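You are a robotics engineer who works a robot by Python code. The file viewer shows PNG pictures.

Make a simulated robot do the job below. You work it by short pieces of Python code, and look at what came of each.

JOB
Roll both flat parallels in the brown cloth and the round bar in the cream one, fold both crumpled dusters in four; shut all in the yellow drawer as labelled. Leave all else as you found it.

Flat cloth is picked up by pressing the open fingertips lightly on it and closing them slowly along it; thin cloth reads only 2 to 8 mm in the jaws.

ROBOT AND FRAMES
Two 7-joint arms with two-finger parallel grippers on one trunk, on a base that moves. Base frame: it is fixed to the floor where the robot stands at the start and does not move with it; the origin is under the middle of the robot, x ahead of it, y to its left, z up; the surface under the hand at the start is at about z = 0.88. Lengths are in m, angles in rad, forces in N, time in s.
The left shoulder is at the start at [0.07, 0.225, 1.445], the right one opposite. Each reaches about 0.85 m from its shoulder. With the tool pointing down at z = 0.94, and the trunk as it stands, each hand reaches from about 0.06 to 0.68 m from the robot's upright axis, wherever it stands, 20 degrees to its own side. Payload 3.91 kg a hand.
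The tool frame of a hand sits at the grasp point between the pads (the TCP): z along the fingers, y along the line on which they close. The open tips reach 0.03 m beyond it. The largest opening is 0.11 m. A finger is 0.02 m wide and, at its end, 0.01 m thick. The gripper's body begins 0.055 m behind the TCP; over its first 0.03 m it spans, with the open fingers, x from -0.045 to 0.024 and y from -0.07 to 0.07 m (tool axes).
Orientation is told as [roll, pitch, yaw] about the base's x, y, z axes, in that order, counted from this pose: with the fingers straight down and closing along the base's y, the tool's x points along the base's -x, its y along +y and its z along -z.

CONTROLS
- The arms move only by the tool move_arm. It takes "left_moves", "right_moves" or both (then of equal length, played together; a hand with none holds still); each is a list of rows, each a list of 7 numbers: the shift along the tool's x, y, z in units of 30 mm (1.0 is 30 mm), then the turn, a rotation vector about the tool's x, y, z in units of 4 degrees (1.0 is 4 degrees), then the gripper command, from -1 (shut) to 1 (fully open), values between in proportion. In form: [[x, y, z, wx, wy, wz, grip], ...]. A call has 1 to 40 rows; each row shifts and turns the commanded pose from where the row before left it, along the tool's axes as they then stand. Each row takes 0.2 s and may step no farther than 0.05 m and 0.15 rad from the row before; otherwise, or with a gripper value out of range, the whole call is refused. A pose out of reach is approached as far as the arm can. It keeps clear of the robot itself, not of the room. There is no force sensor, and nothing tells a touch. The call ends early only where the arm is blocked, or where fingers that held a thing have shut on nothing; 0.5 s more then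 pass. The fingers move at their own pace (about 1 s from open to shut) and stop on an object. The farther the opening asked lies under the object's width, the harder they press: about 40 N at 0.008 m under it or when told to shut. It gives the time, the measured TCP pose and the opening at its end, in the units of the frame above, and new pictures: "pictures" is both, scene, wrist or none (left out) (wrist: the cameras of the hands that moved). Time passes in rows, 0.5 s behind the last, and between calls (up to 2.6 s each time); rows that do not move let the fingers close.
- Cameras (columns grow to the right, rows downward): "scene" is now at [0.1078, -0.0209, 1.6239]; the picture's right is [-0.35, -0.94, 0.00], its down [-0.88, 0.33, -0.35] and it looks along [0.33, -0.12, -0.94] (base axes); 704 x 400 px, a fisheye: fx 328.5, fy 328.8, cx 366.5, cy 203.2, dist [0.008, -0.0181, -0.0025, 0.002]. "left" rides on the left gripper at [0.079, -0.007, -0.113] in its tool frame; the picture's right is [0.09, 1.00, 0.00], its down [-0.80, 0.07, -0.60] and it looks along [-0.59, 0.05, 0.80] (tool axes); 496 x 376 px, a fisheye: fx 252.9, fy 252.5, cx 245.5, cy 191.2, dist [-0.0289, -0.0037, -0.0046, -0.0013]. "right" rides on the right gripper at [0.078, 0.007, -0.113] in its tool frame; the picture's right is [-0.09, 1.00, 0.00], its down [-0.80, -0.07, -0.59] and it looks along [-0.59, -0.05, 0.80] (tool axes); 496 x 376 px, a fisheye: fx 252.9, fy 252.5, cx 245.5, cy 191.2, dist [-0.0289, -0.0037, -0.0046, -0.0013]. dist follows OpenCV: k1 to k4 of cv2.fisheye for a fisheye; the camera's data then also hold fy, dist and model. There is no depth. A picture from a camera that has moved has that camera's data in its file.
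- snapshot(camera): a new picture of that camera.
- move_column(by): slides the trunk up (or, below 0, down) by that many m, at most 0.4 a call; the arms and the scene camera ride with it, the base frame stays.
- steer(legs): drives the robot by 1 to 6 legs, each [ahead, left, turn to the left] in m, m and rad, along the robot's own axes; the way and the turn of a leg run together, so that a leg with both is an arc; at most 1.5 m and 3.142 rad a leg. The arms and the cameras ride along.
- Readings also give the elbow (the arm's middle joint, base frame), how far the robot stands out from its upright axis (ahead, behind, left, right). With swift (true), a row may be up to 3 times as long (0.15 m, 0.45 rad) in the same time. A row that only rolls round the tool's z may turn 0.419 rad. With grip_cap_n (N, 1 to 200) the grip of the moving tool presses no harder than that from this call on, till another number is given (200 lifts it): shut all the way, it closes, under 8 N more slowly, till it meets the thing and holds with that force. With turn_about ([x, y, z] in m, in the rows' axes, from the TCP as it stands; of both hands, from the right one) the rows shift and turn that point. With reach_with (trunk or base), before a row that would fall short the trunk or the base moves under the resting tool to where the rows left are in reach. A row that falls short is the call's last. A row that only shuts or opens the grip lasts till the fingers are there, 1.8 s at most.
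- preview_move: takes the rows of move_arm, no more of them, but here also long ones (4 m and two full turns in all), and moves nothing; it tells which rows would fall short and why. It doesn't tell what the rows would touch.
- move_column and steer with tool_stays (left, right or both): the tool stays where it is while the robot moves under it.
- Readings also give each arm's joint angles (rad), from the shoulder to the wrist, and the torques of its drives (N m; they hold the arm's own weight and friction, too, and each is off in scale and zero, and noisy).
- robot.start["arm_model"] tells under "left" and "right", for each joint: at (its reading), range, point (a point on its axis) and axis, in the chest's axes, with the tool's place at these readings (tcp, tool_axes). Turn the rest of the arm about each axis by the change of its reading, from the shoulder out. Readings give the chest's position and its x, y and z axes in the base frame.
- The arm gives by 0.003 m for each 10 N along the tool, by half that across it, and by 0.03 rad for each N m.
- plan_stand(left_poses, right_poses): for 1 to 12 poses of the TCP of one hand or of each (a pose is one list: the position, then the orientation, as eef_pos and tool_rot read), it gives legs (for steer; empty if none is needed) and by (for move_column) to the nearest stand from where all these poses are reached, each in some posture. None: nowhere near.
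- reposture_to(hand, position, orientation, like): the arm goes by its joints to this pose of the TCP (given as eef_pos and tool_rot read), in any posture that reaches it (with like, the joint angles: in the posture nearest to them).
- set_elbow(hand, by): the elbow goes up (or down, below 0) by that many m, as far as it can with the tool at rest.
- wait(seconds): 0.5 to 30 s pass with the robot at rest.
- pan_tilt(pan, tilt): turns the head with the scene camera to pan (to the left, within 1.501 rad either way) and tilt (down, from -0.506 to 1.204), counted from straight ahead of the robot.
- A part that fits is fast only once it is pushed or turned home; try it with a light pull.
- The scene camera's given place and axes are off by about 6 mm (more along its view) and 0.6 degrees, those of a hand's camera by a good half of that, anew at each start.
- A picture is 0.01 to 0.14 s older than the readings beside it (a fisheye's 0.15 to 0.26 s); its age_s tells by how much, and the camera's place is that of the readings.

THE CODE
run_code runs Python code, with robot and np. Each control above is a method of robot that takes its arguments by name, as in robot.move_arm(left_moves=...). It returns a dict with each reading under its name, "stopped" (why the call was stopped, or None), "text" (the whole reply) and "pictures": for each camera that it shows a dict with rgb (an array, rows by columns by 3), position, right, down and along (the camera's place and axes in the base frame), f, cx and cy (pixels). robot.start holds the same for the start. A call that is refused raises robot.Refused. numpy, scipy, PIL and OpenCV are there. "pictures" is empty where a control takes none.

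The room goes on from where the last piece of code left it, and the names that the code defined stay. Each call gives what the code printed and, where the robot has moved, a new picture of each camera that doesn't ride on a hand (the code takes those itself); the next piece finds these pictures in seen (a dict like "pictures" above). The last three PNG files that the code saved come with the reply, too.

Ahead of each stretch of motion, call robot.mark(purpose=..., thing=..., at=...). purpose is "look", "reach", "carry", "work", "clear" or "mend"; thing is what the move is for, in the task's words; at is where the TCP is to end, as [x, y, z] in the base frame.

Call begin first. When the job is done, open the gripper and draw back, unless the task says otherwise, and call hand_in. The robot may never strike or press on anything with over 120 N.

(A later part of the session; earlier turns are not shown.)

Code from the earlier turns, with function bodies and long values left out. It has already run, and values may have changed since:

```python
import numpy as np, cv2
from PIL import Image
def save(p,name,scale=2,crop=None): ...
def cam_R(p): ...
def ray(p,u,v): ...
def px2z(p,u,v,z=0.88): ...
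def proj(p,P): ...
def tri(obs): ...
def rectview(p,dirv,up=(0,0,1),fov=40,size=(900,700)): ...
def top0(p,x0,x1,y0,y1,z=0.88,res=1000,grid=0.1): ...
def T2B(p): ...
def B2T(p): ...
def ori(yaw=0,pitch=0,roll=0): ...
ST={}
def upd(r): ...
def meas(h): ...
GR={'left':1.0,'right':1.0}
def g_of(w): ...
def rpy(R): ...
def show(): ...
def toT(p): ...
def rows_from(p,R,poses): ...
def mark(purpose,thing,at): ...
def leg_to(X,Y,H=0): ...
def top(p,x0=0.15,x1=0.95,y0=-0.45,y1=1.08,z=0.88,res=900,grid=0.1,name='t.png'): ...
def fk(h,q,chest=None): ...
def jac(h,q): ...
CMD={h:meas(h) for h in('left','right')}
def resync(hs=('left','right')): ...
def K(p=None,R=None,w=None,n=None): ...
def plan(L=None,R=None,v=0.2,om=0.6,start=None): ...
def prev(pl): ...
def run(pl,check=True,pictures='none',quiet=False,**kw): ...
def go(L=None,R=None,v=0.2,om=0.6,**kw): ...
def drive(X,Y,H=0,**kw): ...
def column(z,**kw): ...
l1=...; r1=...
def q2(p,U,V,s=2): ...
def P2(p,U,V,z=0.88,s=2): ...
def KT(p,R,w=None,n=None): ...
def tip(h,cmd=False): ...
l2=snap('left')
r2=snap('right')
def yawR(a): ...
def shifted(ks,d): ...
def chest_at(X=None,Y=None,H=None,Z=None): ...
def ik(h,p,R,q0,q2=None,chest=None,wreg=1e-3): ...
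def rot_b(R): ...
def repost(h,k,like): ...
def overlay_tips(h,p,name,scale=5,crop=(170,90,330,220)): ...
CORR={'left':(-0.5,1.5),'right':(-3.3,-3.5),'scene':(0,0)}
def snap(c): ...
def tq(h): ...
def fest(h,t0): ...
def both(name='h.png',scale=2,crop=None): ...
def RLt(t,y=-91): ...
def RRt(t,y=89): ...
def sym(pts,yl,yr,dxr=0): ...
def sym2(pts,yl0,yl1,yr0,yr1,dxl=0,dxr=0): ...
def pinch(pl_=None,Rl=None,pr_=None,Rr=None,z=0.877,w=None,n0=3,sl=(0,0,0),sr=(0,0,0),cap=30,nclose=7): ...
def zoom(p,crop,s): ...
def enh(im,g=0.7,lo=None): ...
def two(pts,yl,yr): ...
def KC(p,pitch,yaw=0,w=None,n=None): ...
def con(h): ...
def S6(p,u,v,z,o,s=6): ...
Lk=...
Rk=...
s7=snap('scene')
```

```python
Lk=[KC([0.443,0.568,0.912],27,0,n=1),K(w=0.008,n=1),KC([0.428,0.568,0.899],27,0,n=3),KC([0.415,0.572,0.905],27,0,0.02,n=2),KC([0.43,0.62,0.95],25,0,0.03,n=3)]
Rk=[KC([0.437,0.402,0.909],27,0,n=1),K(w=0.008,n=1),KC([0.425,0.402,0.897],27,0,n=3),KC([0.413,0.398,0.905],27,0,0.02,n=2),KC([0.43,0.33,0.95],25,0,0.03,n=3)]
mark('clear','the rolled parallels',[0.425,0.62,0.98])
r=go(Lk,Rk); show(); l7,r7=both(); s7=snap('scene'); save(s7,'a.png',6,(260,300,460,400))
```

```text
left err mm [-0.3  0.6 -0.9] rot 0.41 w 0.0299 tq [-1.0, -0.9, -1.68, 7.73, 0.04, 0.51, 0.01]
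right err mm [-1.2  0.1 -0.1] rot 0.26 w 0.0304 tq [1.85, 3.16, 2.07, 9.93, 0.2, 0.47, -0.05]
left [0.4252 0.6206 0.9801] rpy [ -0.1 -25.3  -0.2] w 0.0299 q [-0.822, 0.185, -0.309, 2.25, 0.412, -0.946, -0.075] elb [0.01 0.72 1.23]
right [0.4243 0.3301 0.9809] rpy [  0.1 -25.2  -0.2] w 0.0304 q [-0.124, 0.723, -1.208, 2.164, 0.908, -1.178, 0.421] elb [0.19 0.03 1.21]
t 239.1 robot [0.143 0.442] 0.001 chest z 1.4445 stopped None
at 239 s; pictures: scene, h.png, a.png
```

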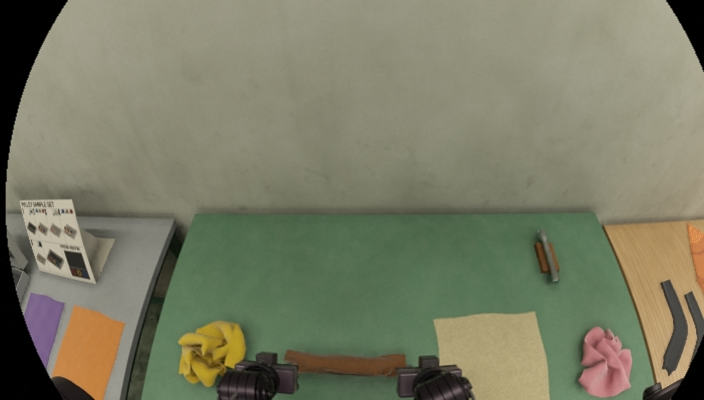

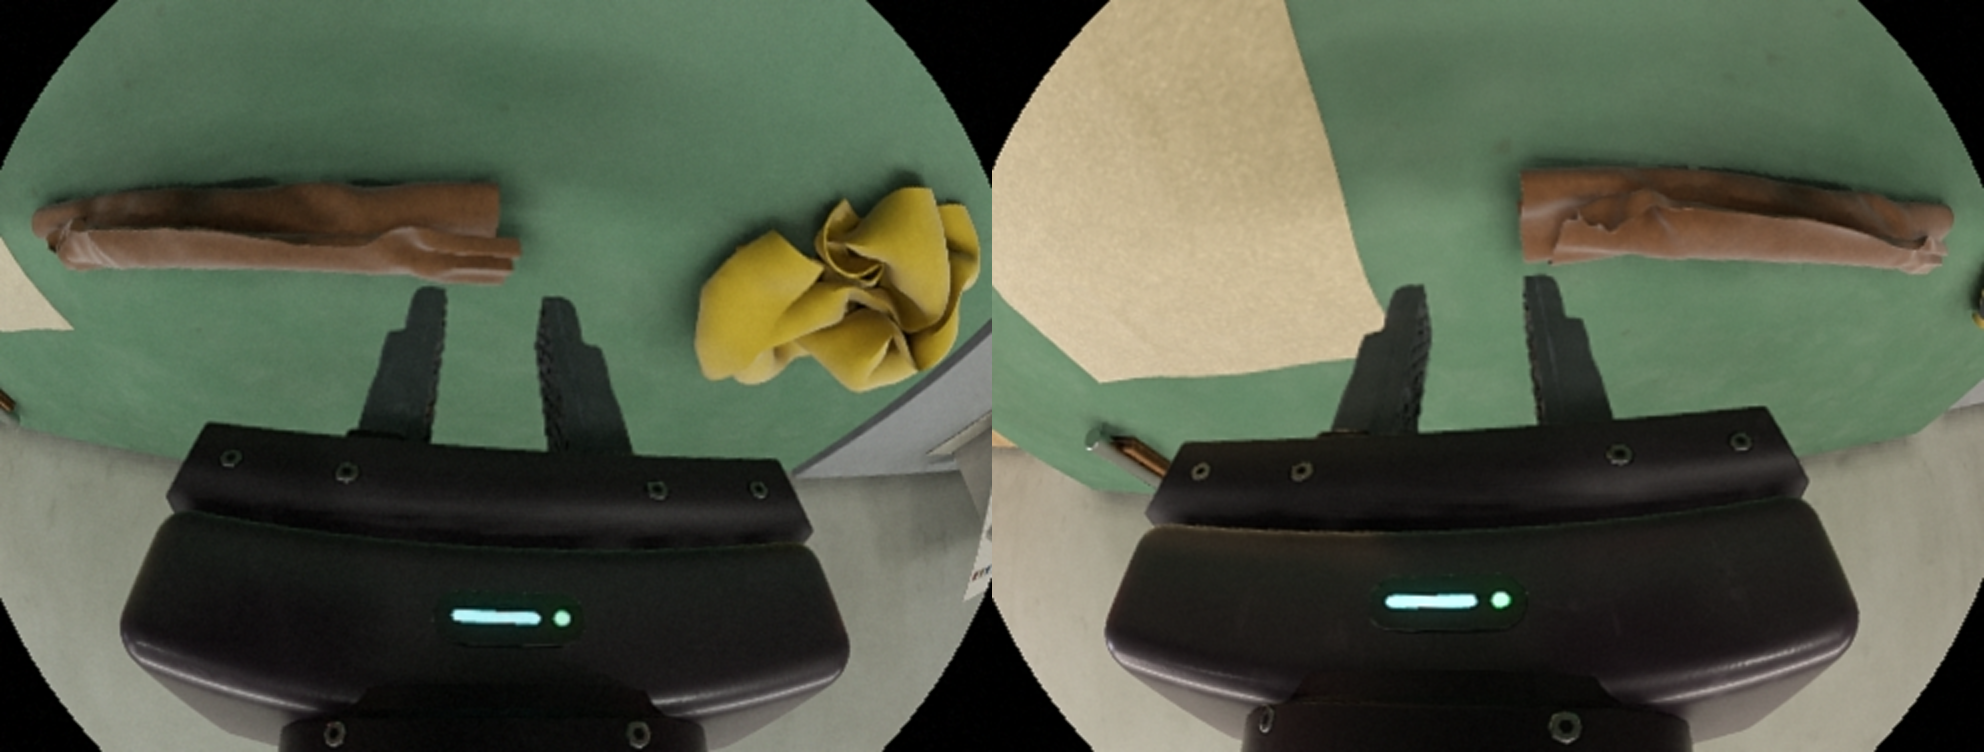

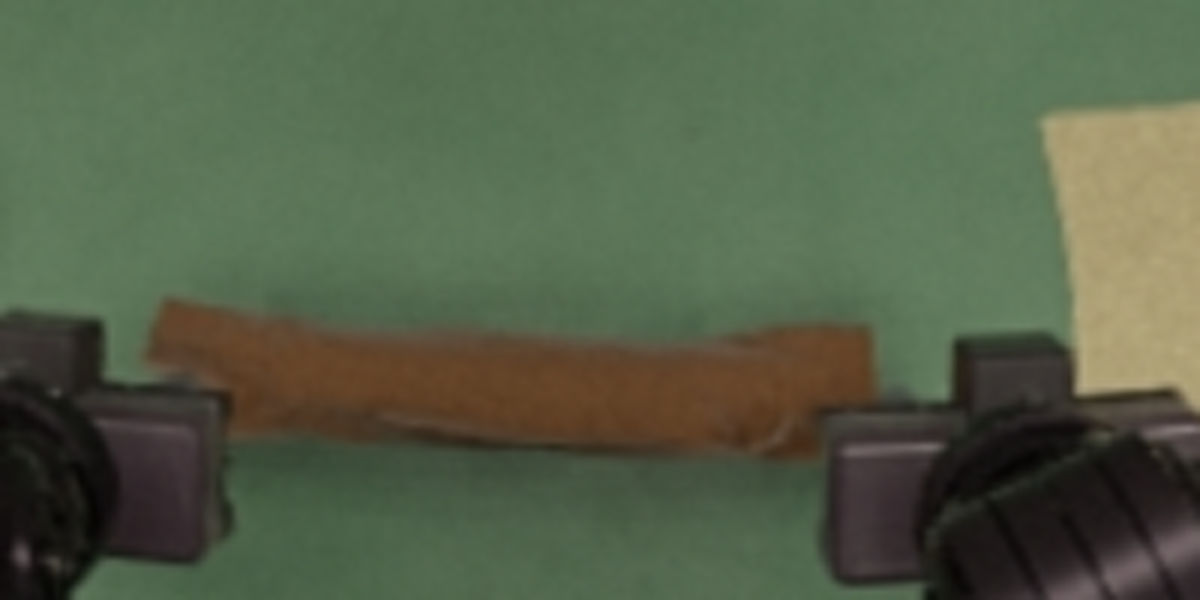

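```python
ROLL1=np.array([0.464,0.492])
mark('reach','the round bar',[0.738,-0.098,0.92])
Rk=[KC([0.55,0.26,0.96],22,0,0.04),KT([0.715,0.165,0.95],ori(-2,-6),0.04)]
r=go(None,Rk); show()
if r:
    drive(0.15,0.18); show()
    r7=snap('right'); s7=snap('scene'); save(r7,'r.png',3)
```

```text
right err mm [-0.6  0.7 -0.8] rot 0.26 w 0.0406 tq [11.16, 2.12, 0.43, 10.99, 0.05, 0.14, -0.13]
left [0.4256 0.6202 0.98  ] rpy [ -0.1 -25.3  -0.2] w 0.0299 q [-0.827, 0.185, -0.311, 2.251, 0.414, -0.941, -0.075] elb [0.01 0.72 1.23]
right [0.7113 0.1658 0.979 ] rpy [ 0.2 -6.2 -2.1] w 0.0406 q [0.339, 0.047, 0.145, 1.286, -0.265, -1.518, 0.148] elb [0.33 0.2  1.17]
t 242.1 robot [0.143 0.442] 0.001 chest z 1.4445 stopped None
stopped None
left [0.4328 0.3597 0.9807] rpy [  0.3 -24.8  -0.2] w 0.0299 q [-0.817, 0.19, -0.321, 2.251, 0.438, -0.958, -0.091] elb [0.02 0.46 1.23]
right [ 0.7203 -0.0943  0.9788] rpy [ 0.1 -6.1 -1.8] w 0.0406 q [0.34, 0.051, 0.141, 1.285, -0.264, -1.518, 0.15] elb [ 0.34 -0.06  1.17]
t 244.6 robot [0.147 0.181] 0.002 chest z 1.4445 stopped None
at 245 s; pictures: scene, r.png
```

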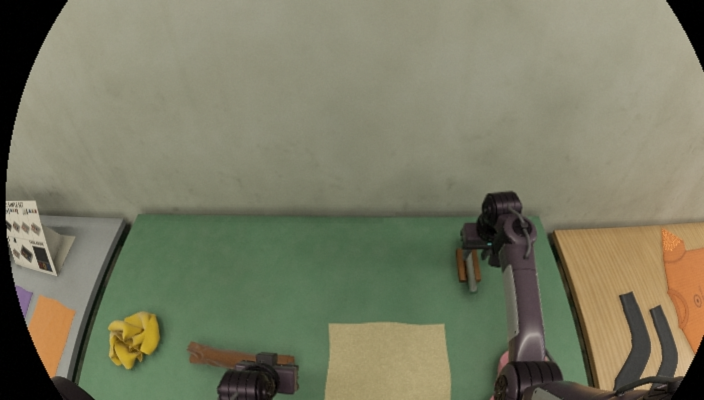

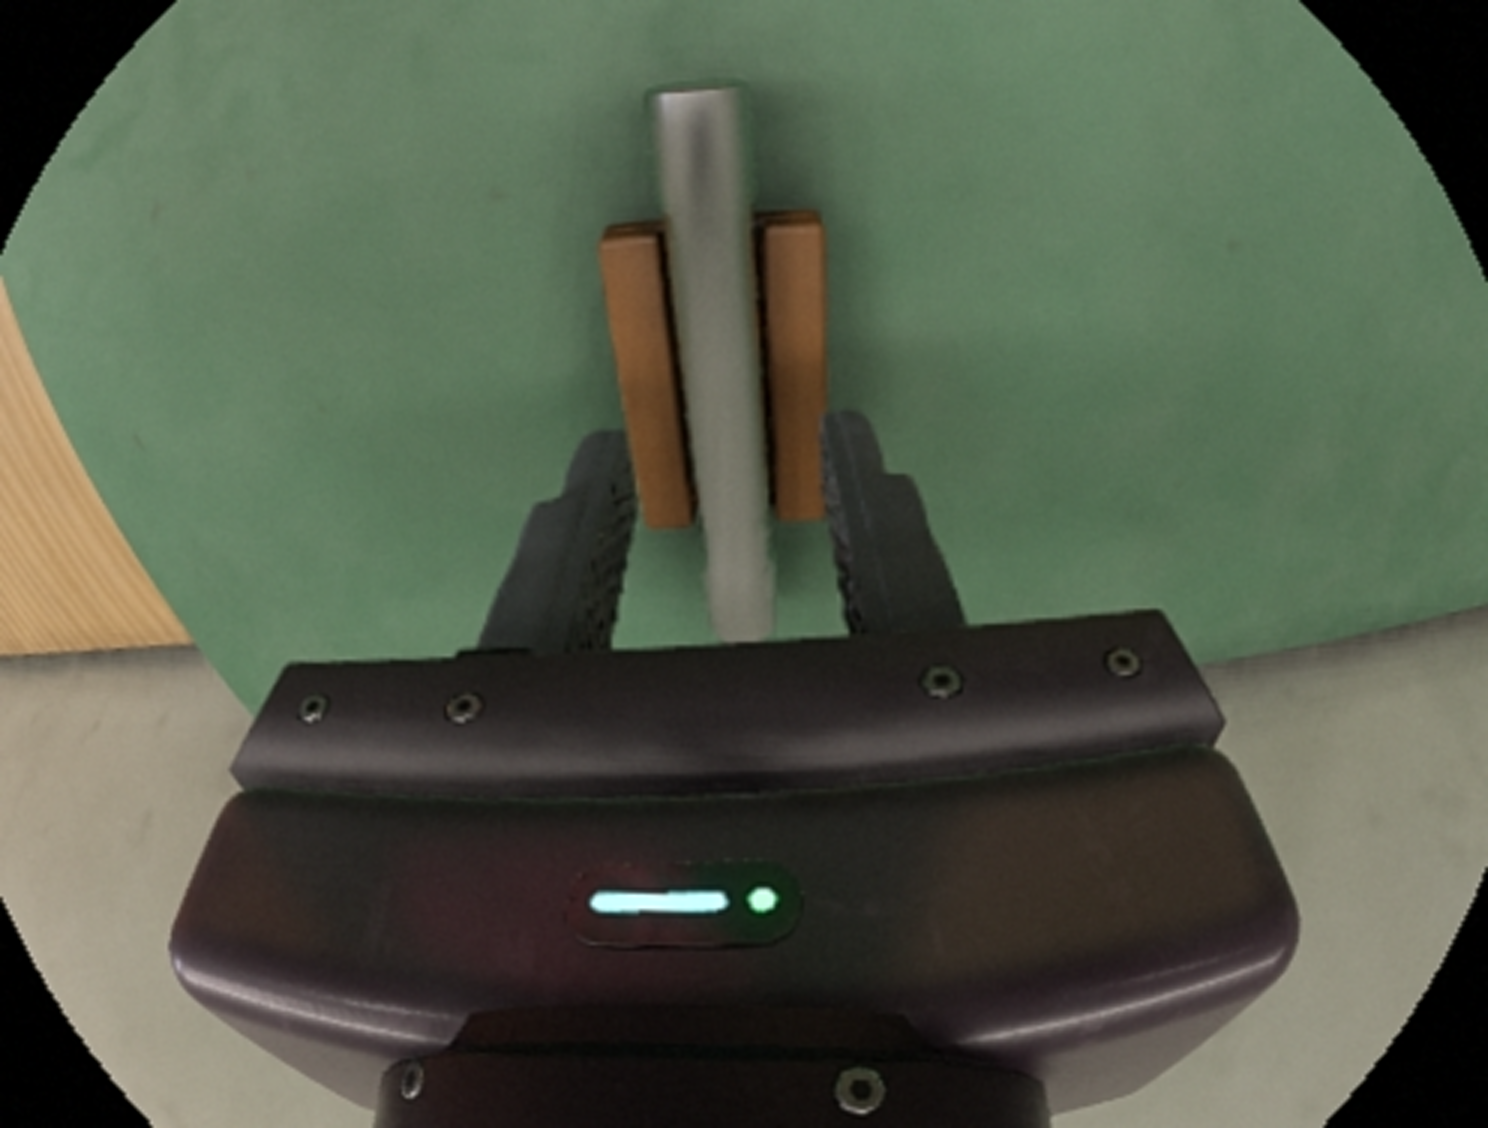

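```python
def fixc(p,c):
    q=dict(p); q['cx']=p['cx']+CORR[c][0]; q['cy']=p['cy']+CORR[c][1]; return q
r2c=fixc(r2,'right'); r1c=fixc(r1,'right'); l1c=fixc(l1,'left'); l2c=fixc(l2,'left')
print('rail top',tri([q2(r7,602,239,3),q2(r2c,1090,483,3)]),tri([q2(r7,657,235,3),q2(r2c,1136,480,3)]))
print('base top',tri([q2(r7,606,229,3),q2(r2c,1073,456,3)]))
print('bar end',tri([q2(r7,698,88,3),q2(r2c,1240,372,3),q2(r1c,712,291)]))
print('far end',tri([q2(l1c,128,428),q2(l2c,76,686,3),q2(r7,743,632,3)]))
for z in(0.895,0.899): print([P2(r7,u,v,z,3) for u,v in[(647,98),(750,92),(706,590),(779,590),(743,640)]])
print([P2(r7,u,v,0.89,3) for u,v in[(602,239),(821,222),(645,528),(821,518)]])
```

```text
rail top (array([ 0.6861864 , -0.12074954,  0.89259548]), [array([ 0. , -0.1]), array([-0. ,  0.1])]) (array([ 0.6868897 , -0.10616668,  0.89148419]), [array([ 0.5, -1.2]), array([-0.6,  1.1])])
base top (array([ 0.68661855, -0.12124673,  0.88089424]), [array([ 0.1, -0.4]), array([-0.2,  0.4])])
bar end (array([ 0.64811896, -0.09013232,  0.89757856]), [array([ 0.6, -1.5]), array([-0.8,  1.2]), array([-0.1,  0. ])])
far end (array([ 0.83285601, -0.10131451,  0.89300593]), [array([0.1, 0.5]), array([0.3, 1.5]), array([-1. , -2.6])])
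[array([ 0.6502, -0.1031,  0.895 ]), array([ 0.652 , -0.0788,  0.895 ]), array([ 0.8121, -0.1109,  0.895 ]), array([ 0.8154, -0.0858,  0.895 ]), array([ 0.8395, -0.1009,  0.895 ])]
[array([ 0.6498, -0.1027,  0.899 ]), array([ 0.6516, -0.0789,  0.899 ]), array([ 0.8082, -0.1103,  0.899 ]), array([ 0.8115, -0.0858,  0.899 ]), array([ 0.8351, -0.1006,  0.899 ])]
[array([ 0.687 , -0.1213,  0.89  ]), array([ 0.6897, -0.0643,  0.89  ]), array([ 0.7859, -0.1276,  0.89  ]), array([ 0.7892, -0.0697,  0.89  ])]
at 245 s; pictures: none, as the robot has not moved
```

```python
Rb=ori(-2.6,-2)
r=go(None,[KT([0.739,-0.0955,0.92],Rb,0.036,n=2),KT([0.740,-0.0958,0.8945],Rb,n=4)]); print(tip('right')); show()
r8=snap('right'); l8=snap('left'); save(r8,'r.png',4,(130,20,370,230))
```

```text
right err mm [-0.1  0.5  2.6] rot 0.21 w 0.0374 tq [11.46, 1.85, -0.2, 8.27, 0.02, 0.13, -0.08]
[ 0.74001711 -0.09532663  0.89712172]
left [0.4324 0.3609 0.9806] rpy [  0.2 -24.8  -0.2] w 0.0299 q [-0.819, 0.19, -0.319, 2.251, 0.438, -0.958, -0.091] elb [0.02 0.46 1.23]
right [ 0.7389 -0.0952  0.9271] rpy [-0.1 -2.2 -2.6] w 0.0374 q [0.482, 0.087, 0.082, 0.941, -0.215, -1.384, 0.15] elb [ 0.38 -0.07  1.19]
t 246.1 robot [0.147 0.181] 0.002 chest z 1.4446 stopped None
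at 246 s; pictures: scene, r.png
```

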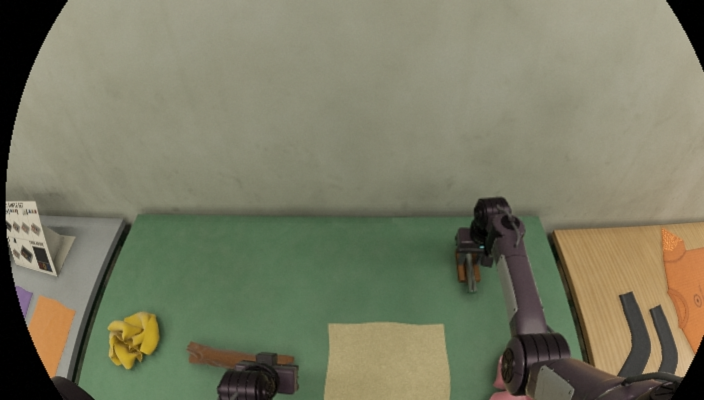

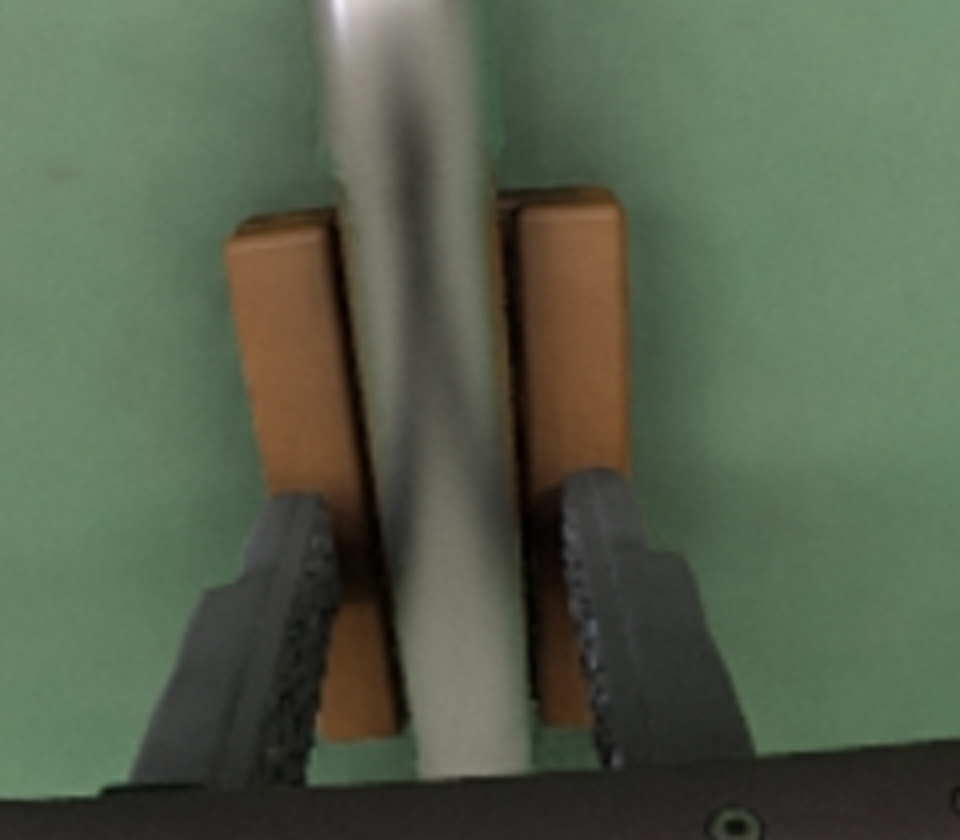

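```python
r=go(None,[KT([0.740,-0.0955,0.8962],Rb,n=1),K(w=0.0,n=1),K(n=1)],grip_cap_n=60); print(tip('right'))
r8=snap('right')
mark('carry','the round bar to the cream cloth',[0.335,0.142,0.918])
r=go(None,[KT([0.740,-0.0955,0.915],Rb,n=3)]); r9=snap('right')
Image.fromarray(np.hstack([zoom(r8,(130,0,370,230),4),zoom(r9,(130,0,370,230),4)])).save('h.png')
```

```text
right err mm [0.3 1.5 1. ] rot 0.13 w 0.0247 tq [11.64, 2.64, 0.37, 9.4, 0.13, 0.07, -0.11]
[ 0.74034105 -0.09403377  0.89722053]
right err mm [-1.8  1.2  0.9] rot 0.13 w 0.0247 tq [15.02, 2.15, 0.27, 13.04, 0.04, 0.11, -0.09]
at 249 s; pictures: scene, h.png
```

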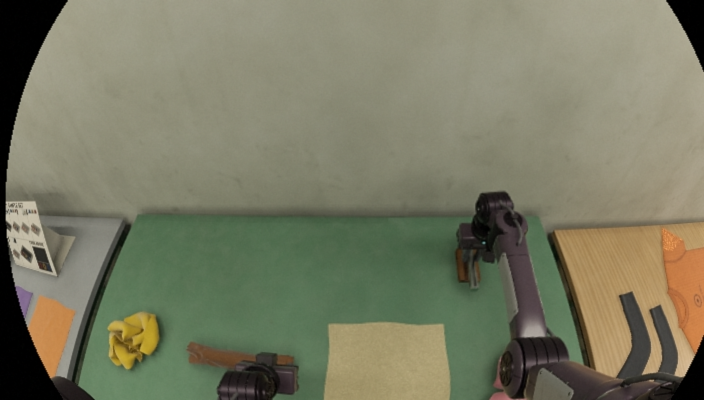

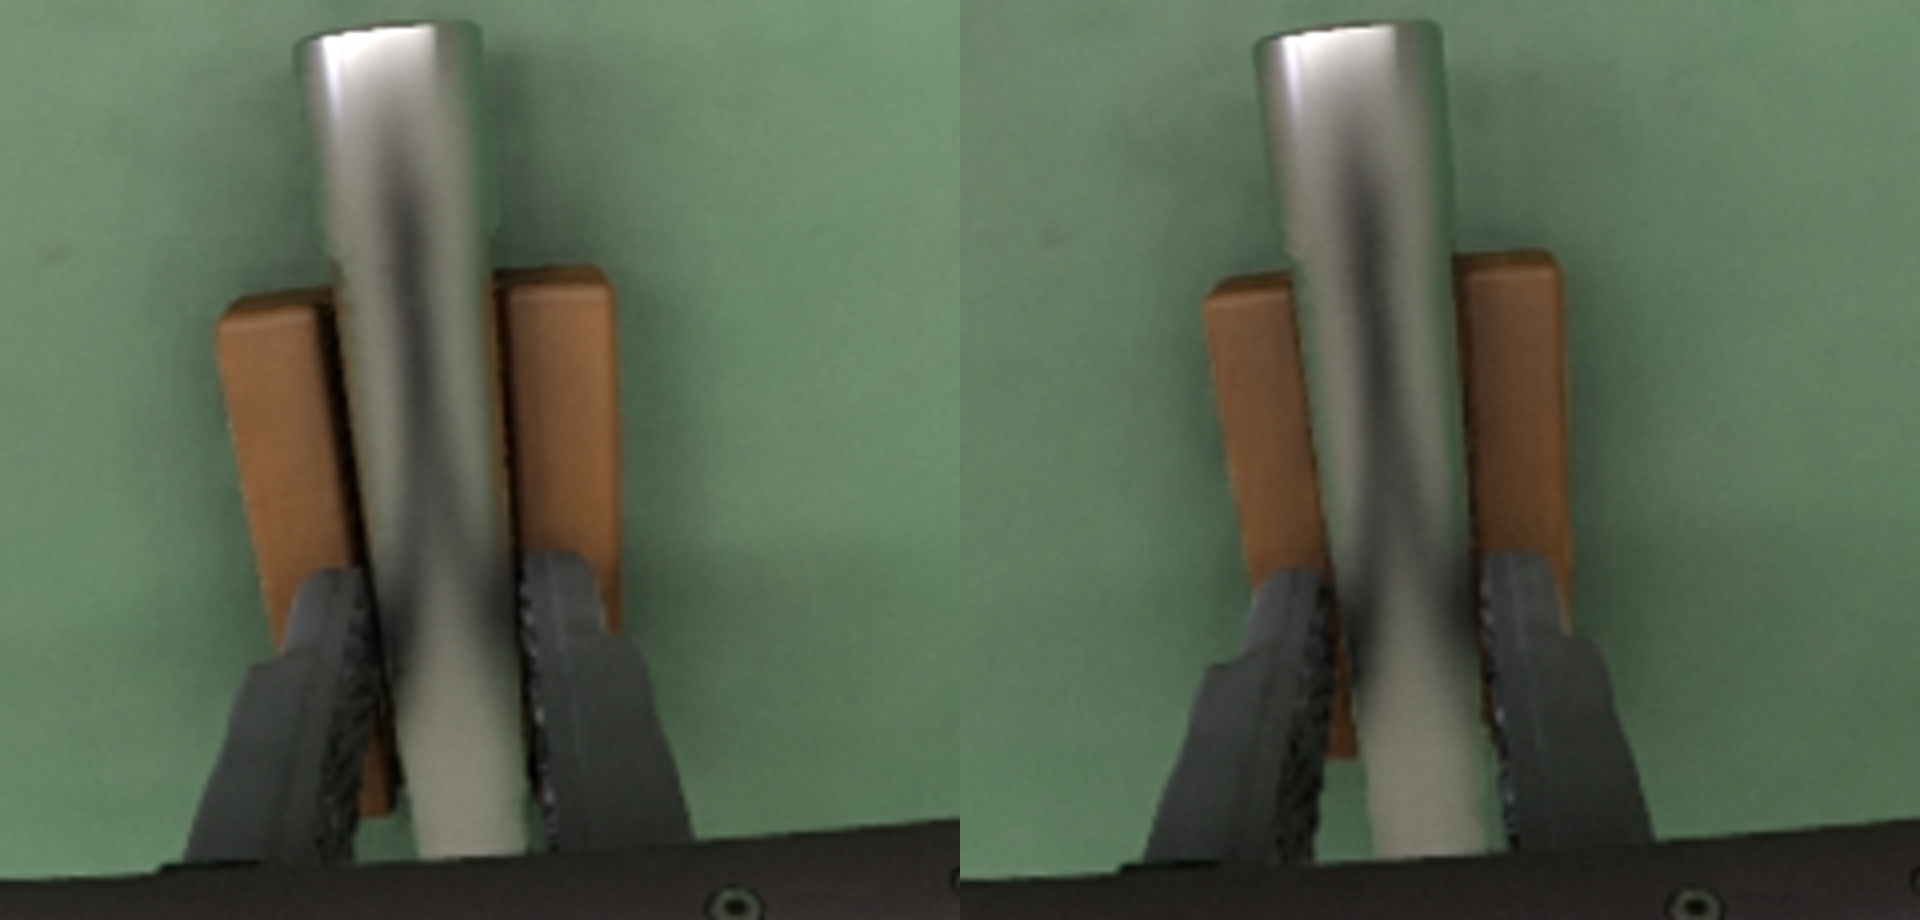

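```python
Rb2=yawR(92.3)@Rb
Rk=[KT([0.735,-0.07,0.921],Rb,n=2),KT([0.68,0.03,0.92],yawR(30)@Rb),KT([0.548,0.139,0.908],Rb2)]
r=go(None,Rk,om=0.72); show()
if r:
    drive(-0.055,0.181); show(); r=upd(robot.pan_tilt(pan=0,tilt=0.98))
    l7,r7=both(); s7=snap('scene')
```

```text
right err mm [-1.7  1.3  1.1] rot 0.11 w 0.0247 tq [8.04, -4.87, -0.3, 13.34, -0.03, 0.1, -0.1]
left [0.4332 0.3616 0.9802] rpy [  0.2 -24.8  -0.1] w 0.0299 q [-0.817, 0.188, -0.319, 2.25, 0.438, -0.96, -0.091] elb [0.02 0.46 1.23]
right [0.5463 0.1393 0.9391] rpy [-0.  -1.9 89.7] w 0.0247 q [0.009, -0.033, -0.314, 1.562, -0.848, -1.567, -0.4] elb [ 0.24 -0.03  1.14]
t 253.5 robot [0.147 0.181] 0.004 chest z 1.4444 stopped None
stopped None
left [0.2369 0.361  0.9792] rpy [  0.2 -24.6  -0.3] w 0.0299 q [-0.813, 0.188, -0.319, 2.25, 0.436, -0.962, -0.091] elb [-0.18  0.46  1.23]
right [0.3494 0.1379 0.9375] rpy [ 0.3 -1.9 89.3] w 0.0247 q [0.014, -0.033, -0.314, 1.557, -0.846, -1.567, -0.401] elb [ 0.04 -0.03  1.14]
t 255.3 robot [-0.05   0.181] 0.002 chest z 1.4444 stopped None
at 256 s; pictures: scene, h.png
```

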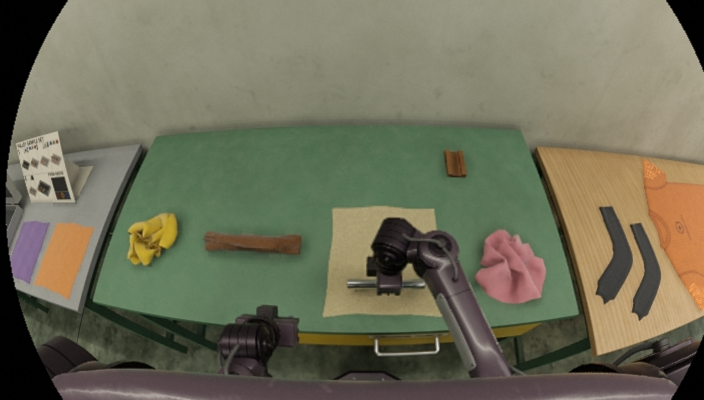

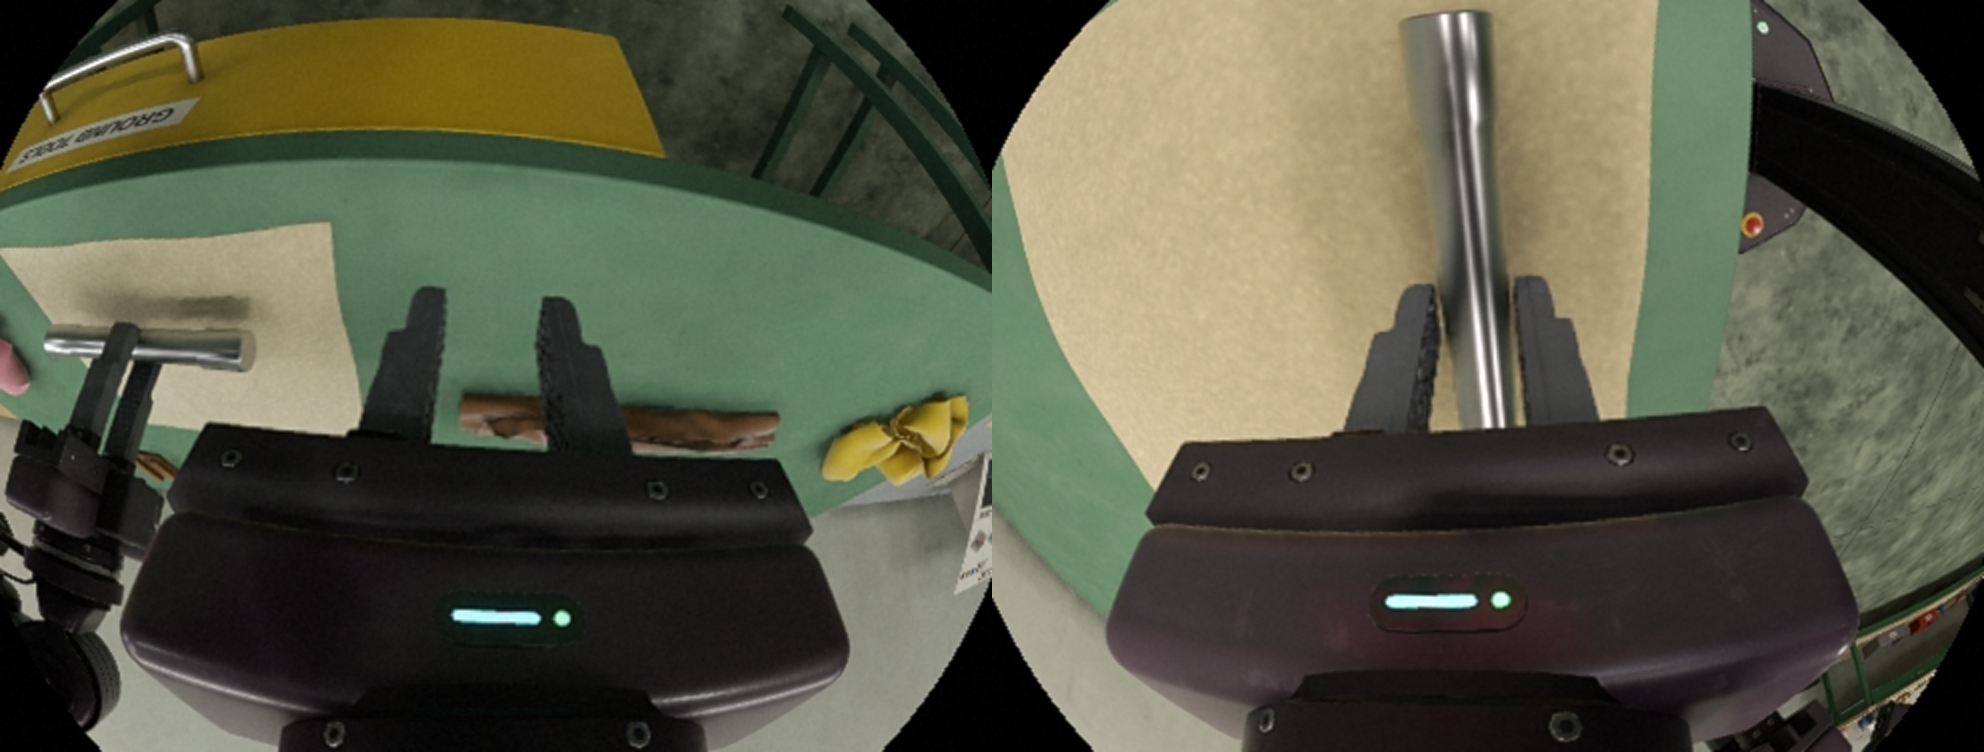

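```python
l_dr=l7; s_dr=s7
print([P2(l7,u,v,0.877) for u,v in[(331,222),(2,248),(170,238),(358,400)]],[P2(r7,u,v,0.877) for u,v in[(665,20),(657,200),(645,320),(636,410)]])
print([np.round(px2z(s7,u,v,0.877),3) for u,v in[(323.5,316),(333,207.5),(435.5,208.5)]])
Rb3=yawR(92.6)@Rb
r=go(None,[KT([0.347,0.141,0.8905],Rb3,n=4)]); print(tip('right'))
```

```text
[array([0.2753, 0.285 , 0.877 ]), array([0.2708, 0.0165, 0.877 ]), array([0.2828, 0.1869, 0.877 ]), array([0.4615, 0.2712, 0.877 ])] [array([0.2762, 0.0483, 0.877 ]), array([0.2795, 0.1165, 0.877 ]), array([0.2811, 0.1693, 0.877 ]), array([0.2806, 0.2201, 0.877 ])]
[array([0.268, 0.284, 0.877]), array([0.573, 0.275, 0.877]), array([ 0.569, -0.012,  0.877])]
right err mm [-3.  -0.1  0.7] rot 0.37 w 0.0247 tq [8.68, -5.49, 0.39, 12.36, 0.05, 0.1, -0.14]
[0.34411953 0.14080523 0.89121479]
at 258 s; pictures: scene
```

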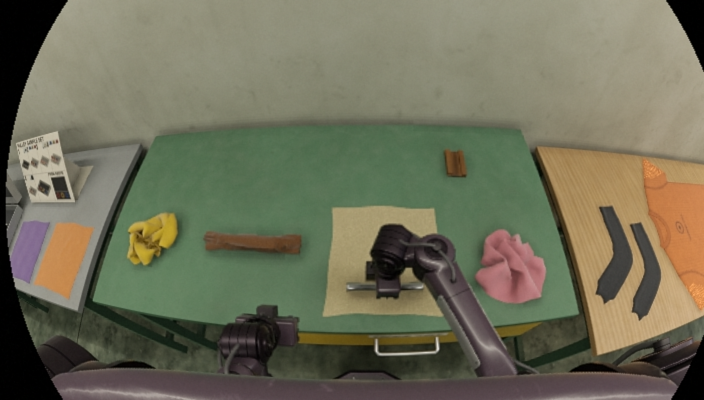

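```python
r=go(None,[KT([0.347,0.141,0.8882],Rb3,n=2)]); print(tip('right')); r8=snap('right')
r=go(None,[K(w=0.04,n=1)]); r9=snap('right'); print(tip('right'))
Image.fromarray(np.hstack([zoom(r8,(130,0,370,230),3),zoom(r9,(130,0,370,230),3)])).save('h.png')
```

```text
right err mm [-3.   0.4  1.7] rot 0.37 w 0.0247 tq [8.83, -4.58, 0.22, 12.8, 0.07, 0.15, -0.12]
[0.34414932 0.14125145 0.88991479]
right err mm [-3.3  0.3  1.9] rot 0.37 w 0.0395 tq [6.97, -3.94, -0.06, 9.71, 0.08, -0.01, -0.1]
[0.34387265 0.14113546 0.89011479]
at 260 s; pictures: scene, h.png
```

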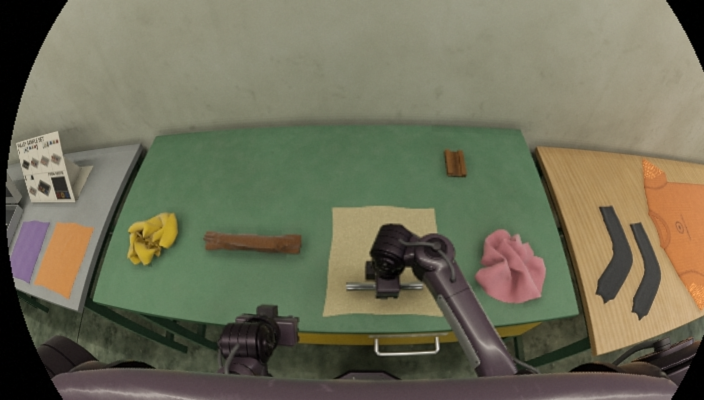

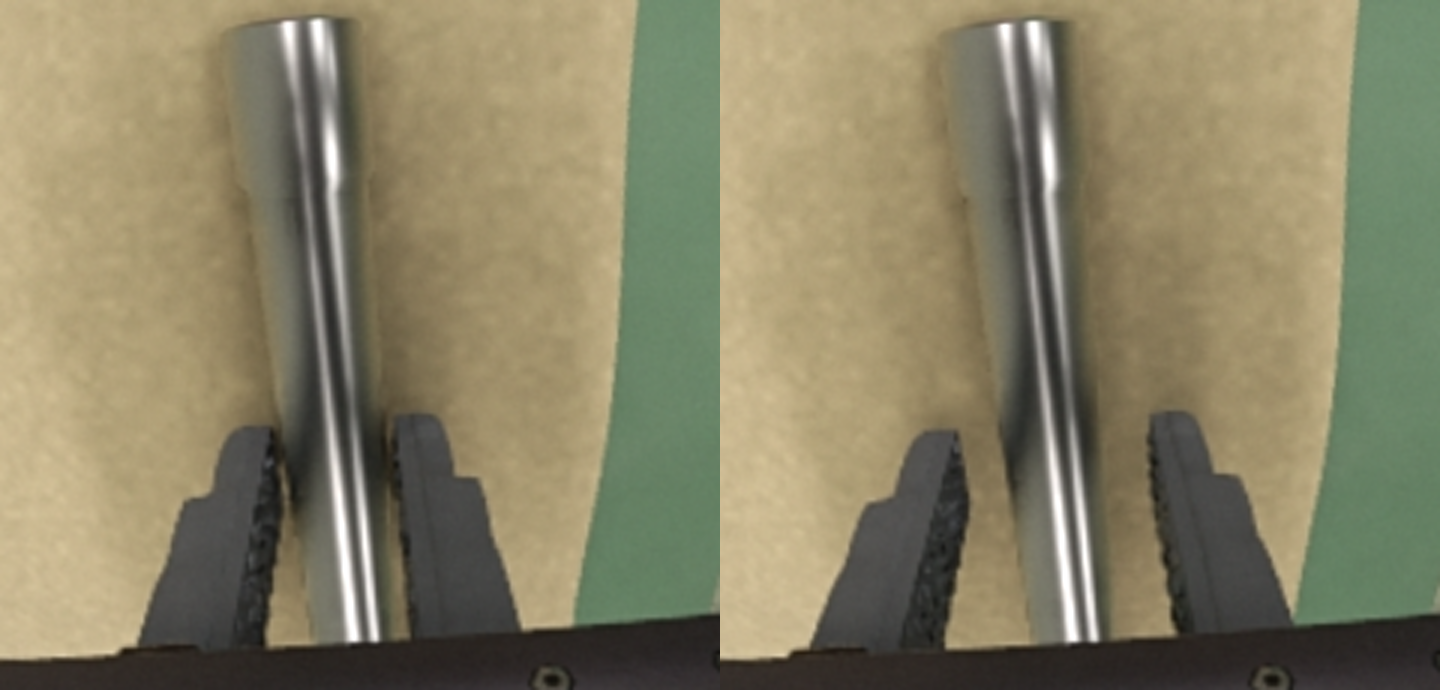

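```python
CMD['right']=(CMD['right'][0]+np.array([-0.003,0,0.0005]),CMD['right'][1])
mark('reach','the near edge of the cream cloth',[0.283,0.024,0.912])
Lk=[K(n=3),KC([0.265,0.32,0.935],24,0,0.026),KC([0.284,0.26,0.898],22,0)]
Rk=[KT([0.343,0.139,0.922],Rb3,n=3),KT([0.315,0.07,0.93],ori(45,-10,-8),0.026),KC([0.281,0.024,0.898],22,0)]
r=go(Lk,Rk,om=0.72); show(); l7,r7=both()
```

```text
left err mm [-4.6 -0.7  1.7] rot 0.46 w 0.0257 tq [1.44, -3.5, -2.34, 7.94, -0.24, 0.32, 0.09]
right err mm [-0.1 -0.5  0.2] rot 0.29 w 0.0255 tq [2.25, 3.39, 1.59, 10.05, 0.37, 0.22, -0.19]
left [0.2766 0.2593 0.9309] rpy [ -0.  -22.4  -0.2] w 0.0257 q [-0.452, 0.056, -0.628, 1.885, 0.806, -0.969, -0.227] elb [-0.1   0.41  1.17]
right [0.278  0.0235 0.9294] rpy [ -0.  -22.3  -0.1] w 0.0255 q [-0.428, 0.52, -0.55, 2.004, 0.19, -1.063, 0.565] elb [-0.08 -0.18  1.2 ]
t 263.7 robot [-0.049  0.18 ] 0.001 chest z 1.4445 stopped None
at 264 s; pictures: scene, h.png
```

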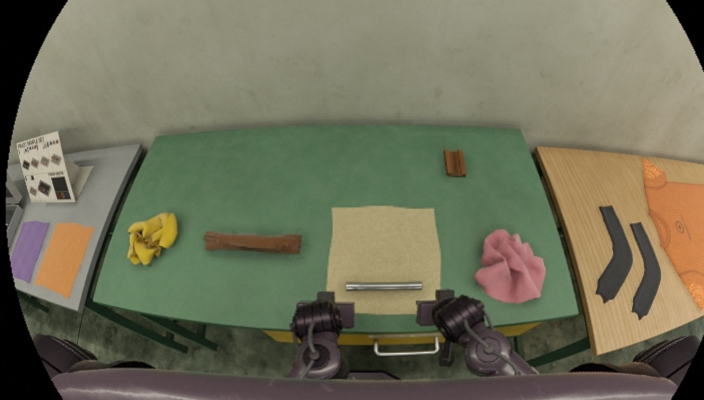

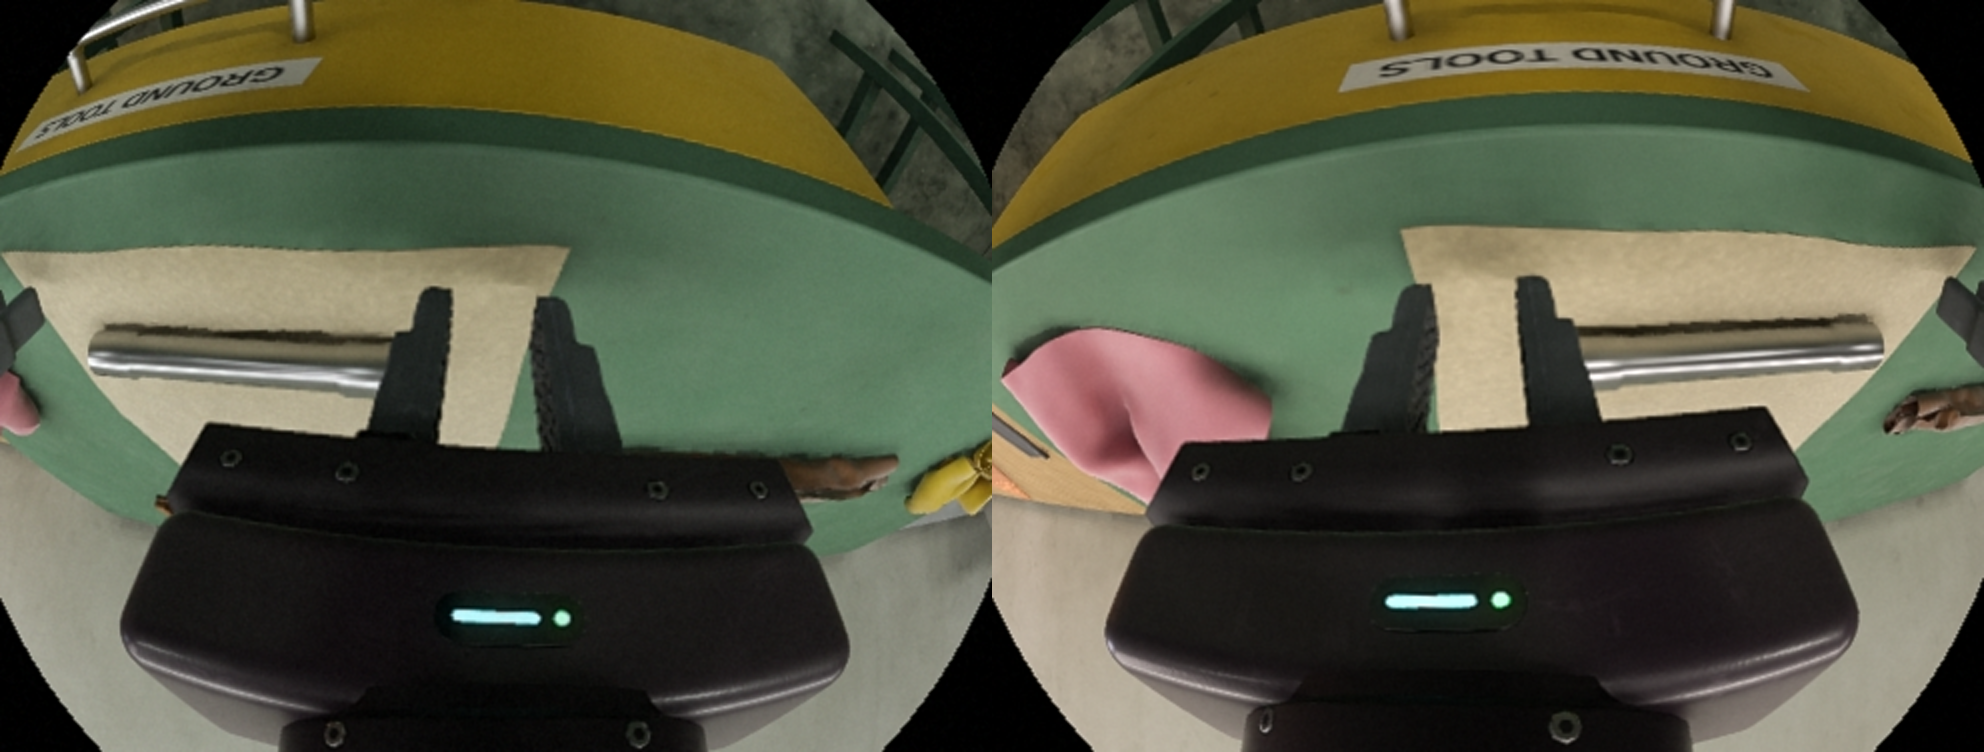

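```python
resync(); l_dr2,r_dr2=l7,r7
print([P2(l7,u,v,0.877) for u,v in[(570,247),(480,246),(400,251)]],[P2(r7,u,v,0.877) for u,v in[(409,228),(490,225),(560,230)]])
print('bar ends',P2(l7,97,350,0.889),P2(r7,884,340,0.889),[np.round(px2z(s7,u,v,0.889),3) for u,v in[(347,286),(423,285.5)]])
def pinchY(pl_,pr_,pitch=22,yl=0,yr=0,z=0.877,n0=3,nclose=6,cap=30):
    def ks(p,y): return None if p is None else [KC([p[0],p[1],z],pitch,y,n=n0),K(n=1),K(w=0.0,n=nclose),K(n=1)]
    r=go(ks(pl_,yl),ks(pr_,yr),grip_cap_n=cap)
    if r is None and ST['stopped']:
        for h,p in(('left',pl_),('right',pr_)):
            if p is not None: GR[h]=g_of(ST[h+'_width'])
        k2=lambda p,y: None if p is None else [KC([p[0],p[1],z],pitch,y,n=2),K(w=0.0,n=2),K(n=1)]
        r=go(k2(pl_,yl),k2(pr_,yr))
    return r
```

```text
[array([0.2761, 0.2844, 0.877 ]), array([0.2795, 0.2537, 0.877 ]), array([0.2841, 0.2258, 0.877 ])] [array([0.2725, 0.0014, 0.877 ]), array([0.2748, 0.0281, 0.877 ]), array([0.2792, 0.0515, 0.877 ])]
bar ends [0.3414 0.0525 0.889 ] [0.3435 0.2333 0.889 ] [array([0.341, 0.229, 0.889]), array([0.34 , 0.046, 0.889])]
at 264 s; pictures: none, as the robot has not moved
```

```python
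r=pinchY((0.2868,0.261),(0.283,0.024)); print(con('left'),con('right'))
l7,r7=both(scale=3,crop=(110,40,380,240))
```

```text
left err mm [ 0.2 -1.4  4.5] rot 0.23 w 0.0016 tq [-0.33, -2.76, -1.63, 3.38, -0.06, -0.2, 0.13]
right err mm [-0.2  0.2  4.2] rot 0.43 w 0.0 tq [0.26, 2.52, 0.94, 6.0, 0.02, -0.11, -0.1]
[0.28703745 0.25947293 0.88151323] [0.28302142 0.02429754 0.88123425]
at 268 s; pictures: scene, h.png
```

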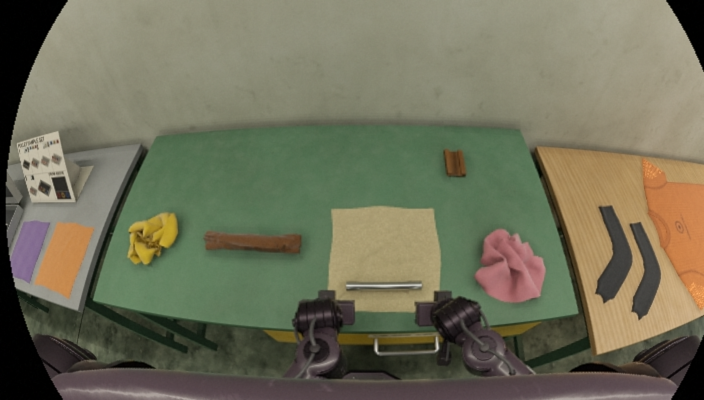

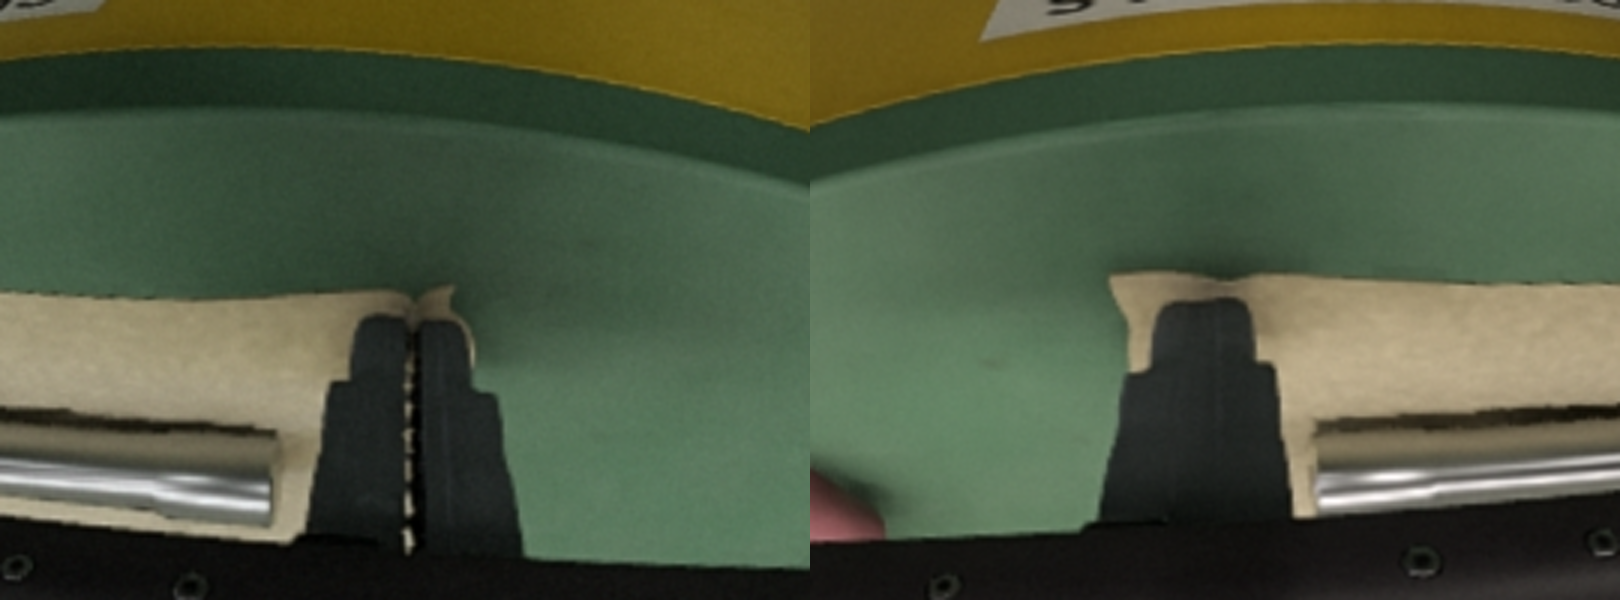

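```python
print(px2z(r7,(1112-810)/3+110,276/3+40,0.877))
mark('mend','the near edge of the cream cloth',[0.285,0.042,0.912])
Lk=[KC([0.2868,0.256,0.881],22,0,n=2),K(n=2),K(n=1),K(n=2)]
Rk=[KC([0.284,0.026,0.888],22,0,n=2),KC([0.286,0.036,0.888],22,0,0.036,n=2),K(n=1),KC([0.286,0.036,0.8765],22,0,n=2)]
r=go(Lk,Rk)
r=go(None,[K(w=0.024,n=2),KC([0.286,0.040,0.8765],22,0,n=1),K(w=0.0,n=5),K(n=1)]); print(con('left'),con('right'))
l7,r7=both(scale=3,crop=(110,40,380,240))
```

```text
[0.27540995 0.00698612 0.877     ]
left err mm [0.8 0.6 0.6] rot 0.34 w 0.0016 tq [1.4, -4.83, -3.18, 6.02, -0.45, -0.08, 0.11]
right err mm [-0.1 -0.1  4.7] rot 0.16 w 0.0359 tq [0.93, 2.86, 0.46, 5.12, 0.15, 0.1, -0.09]
right err mm [0.1 0.7 4.8] rot 0.6 w 0.0018 tq [0.16, 3.35, 0.22, 4.9, 0.06, -0.26, -0.12]
[0.28752067 0.25564986 0.88159908] [0.28637785 0.0408173  0.88134076]
at 273 s; pictures: scene, h.png
```

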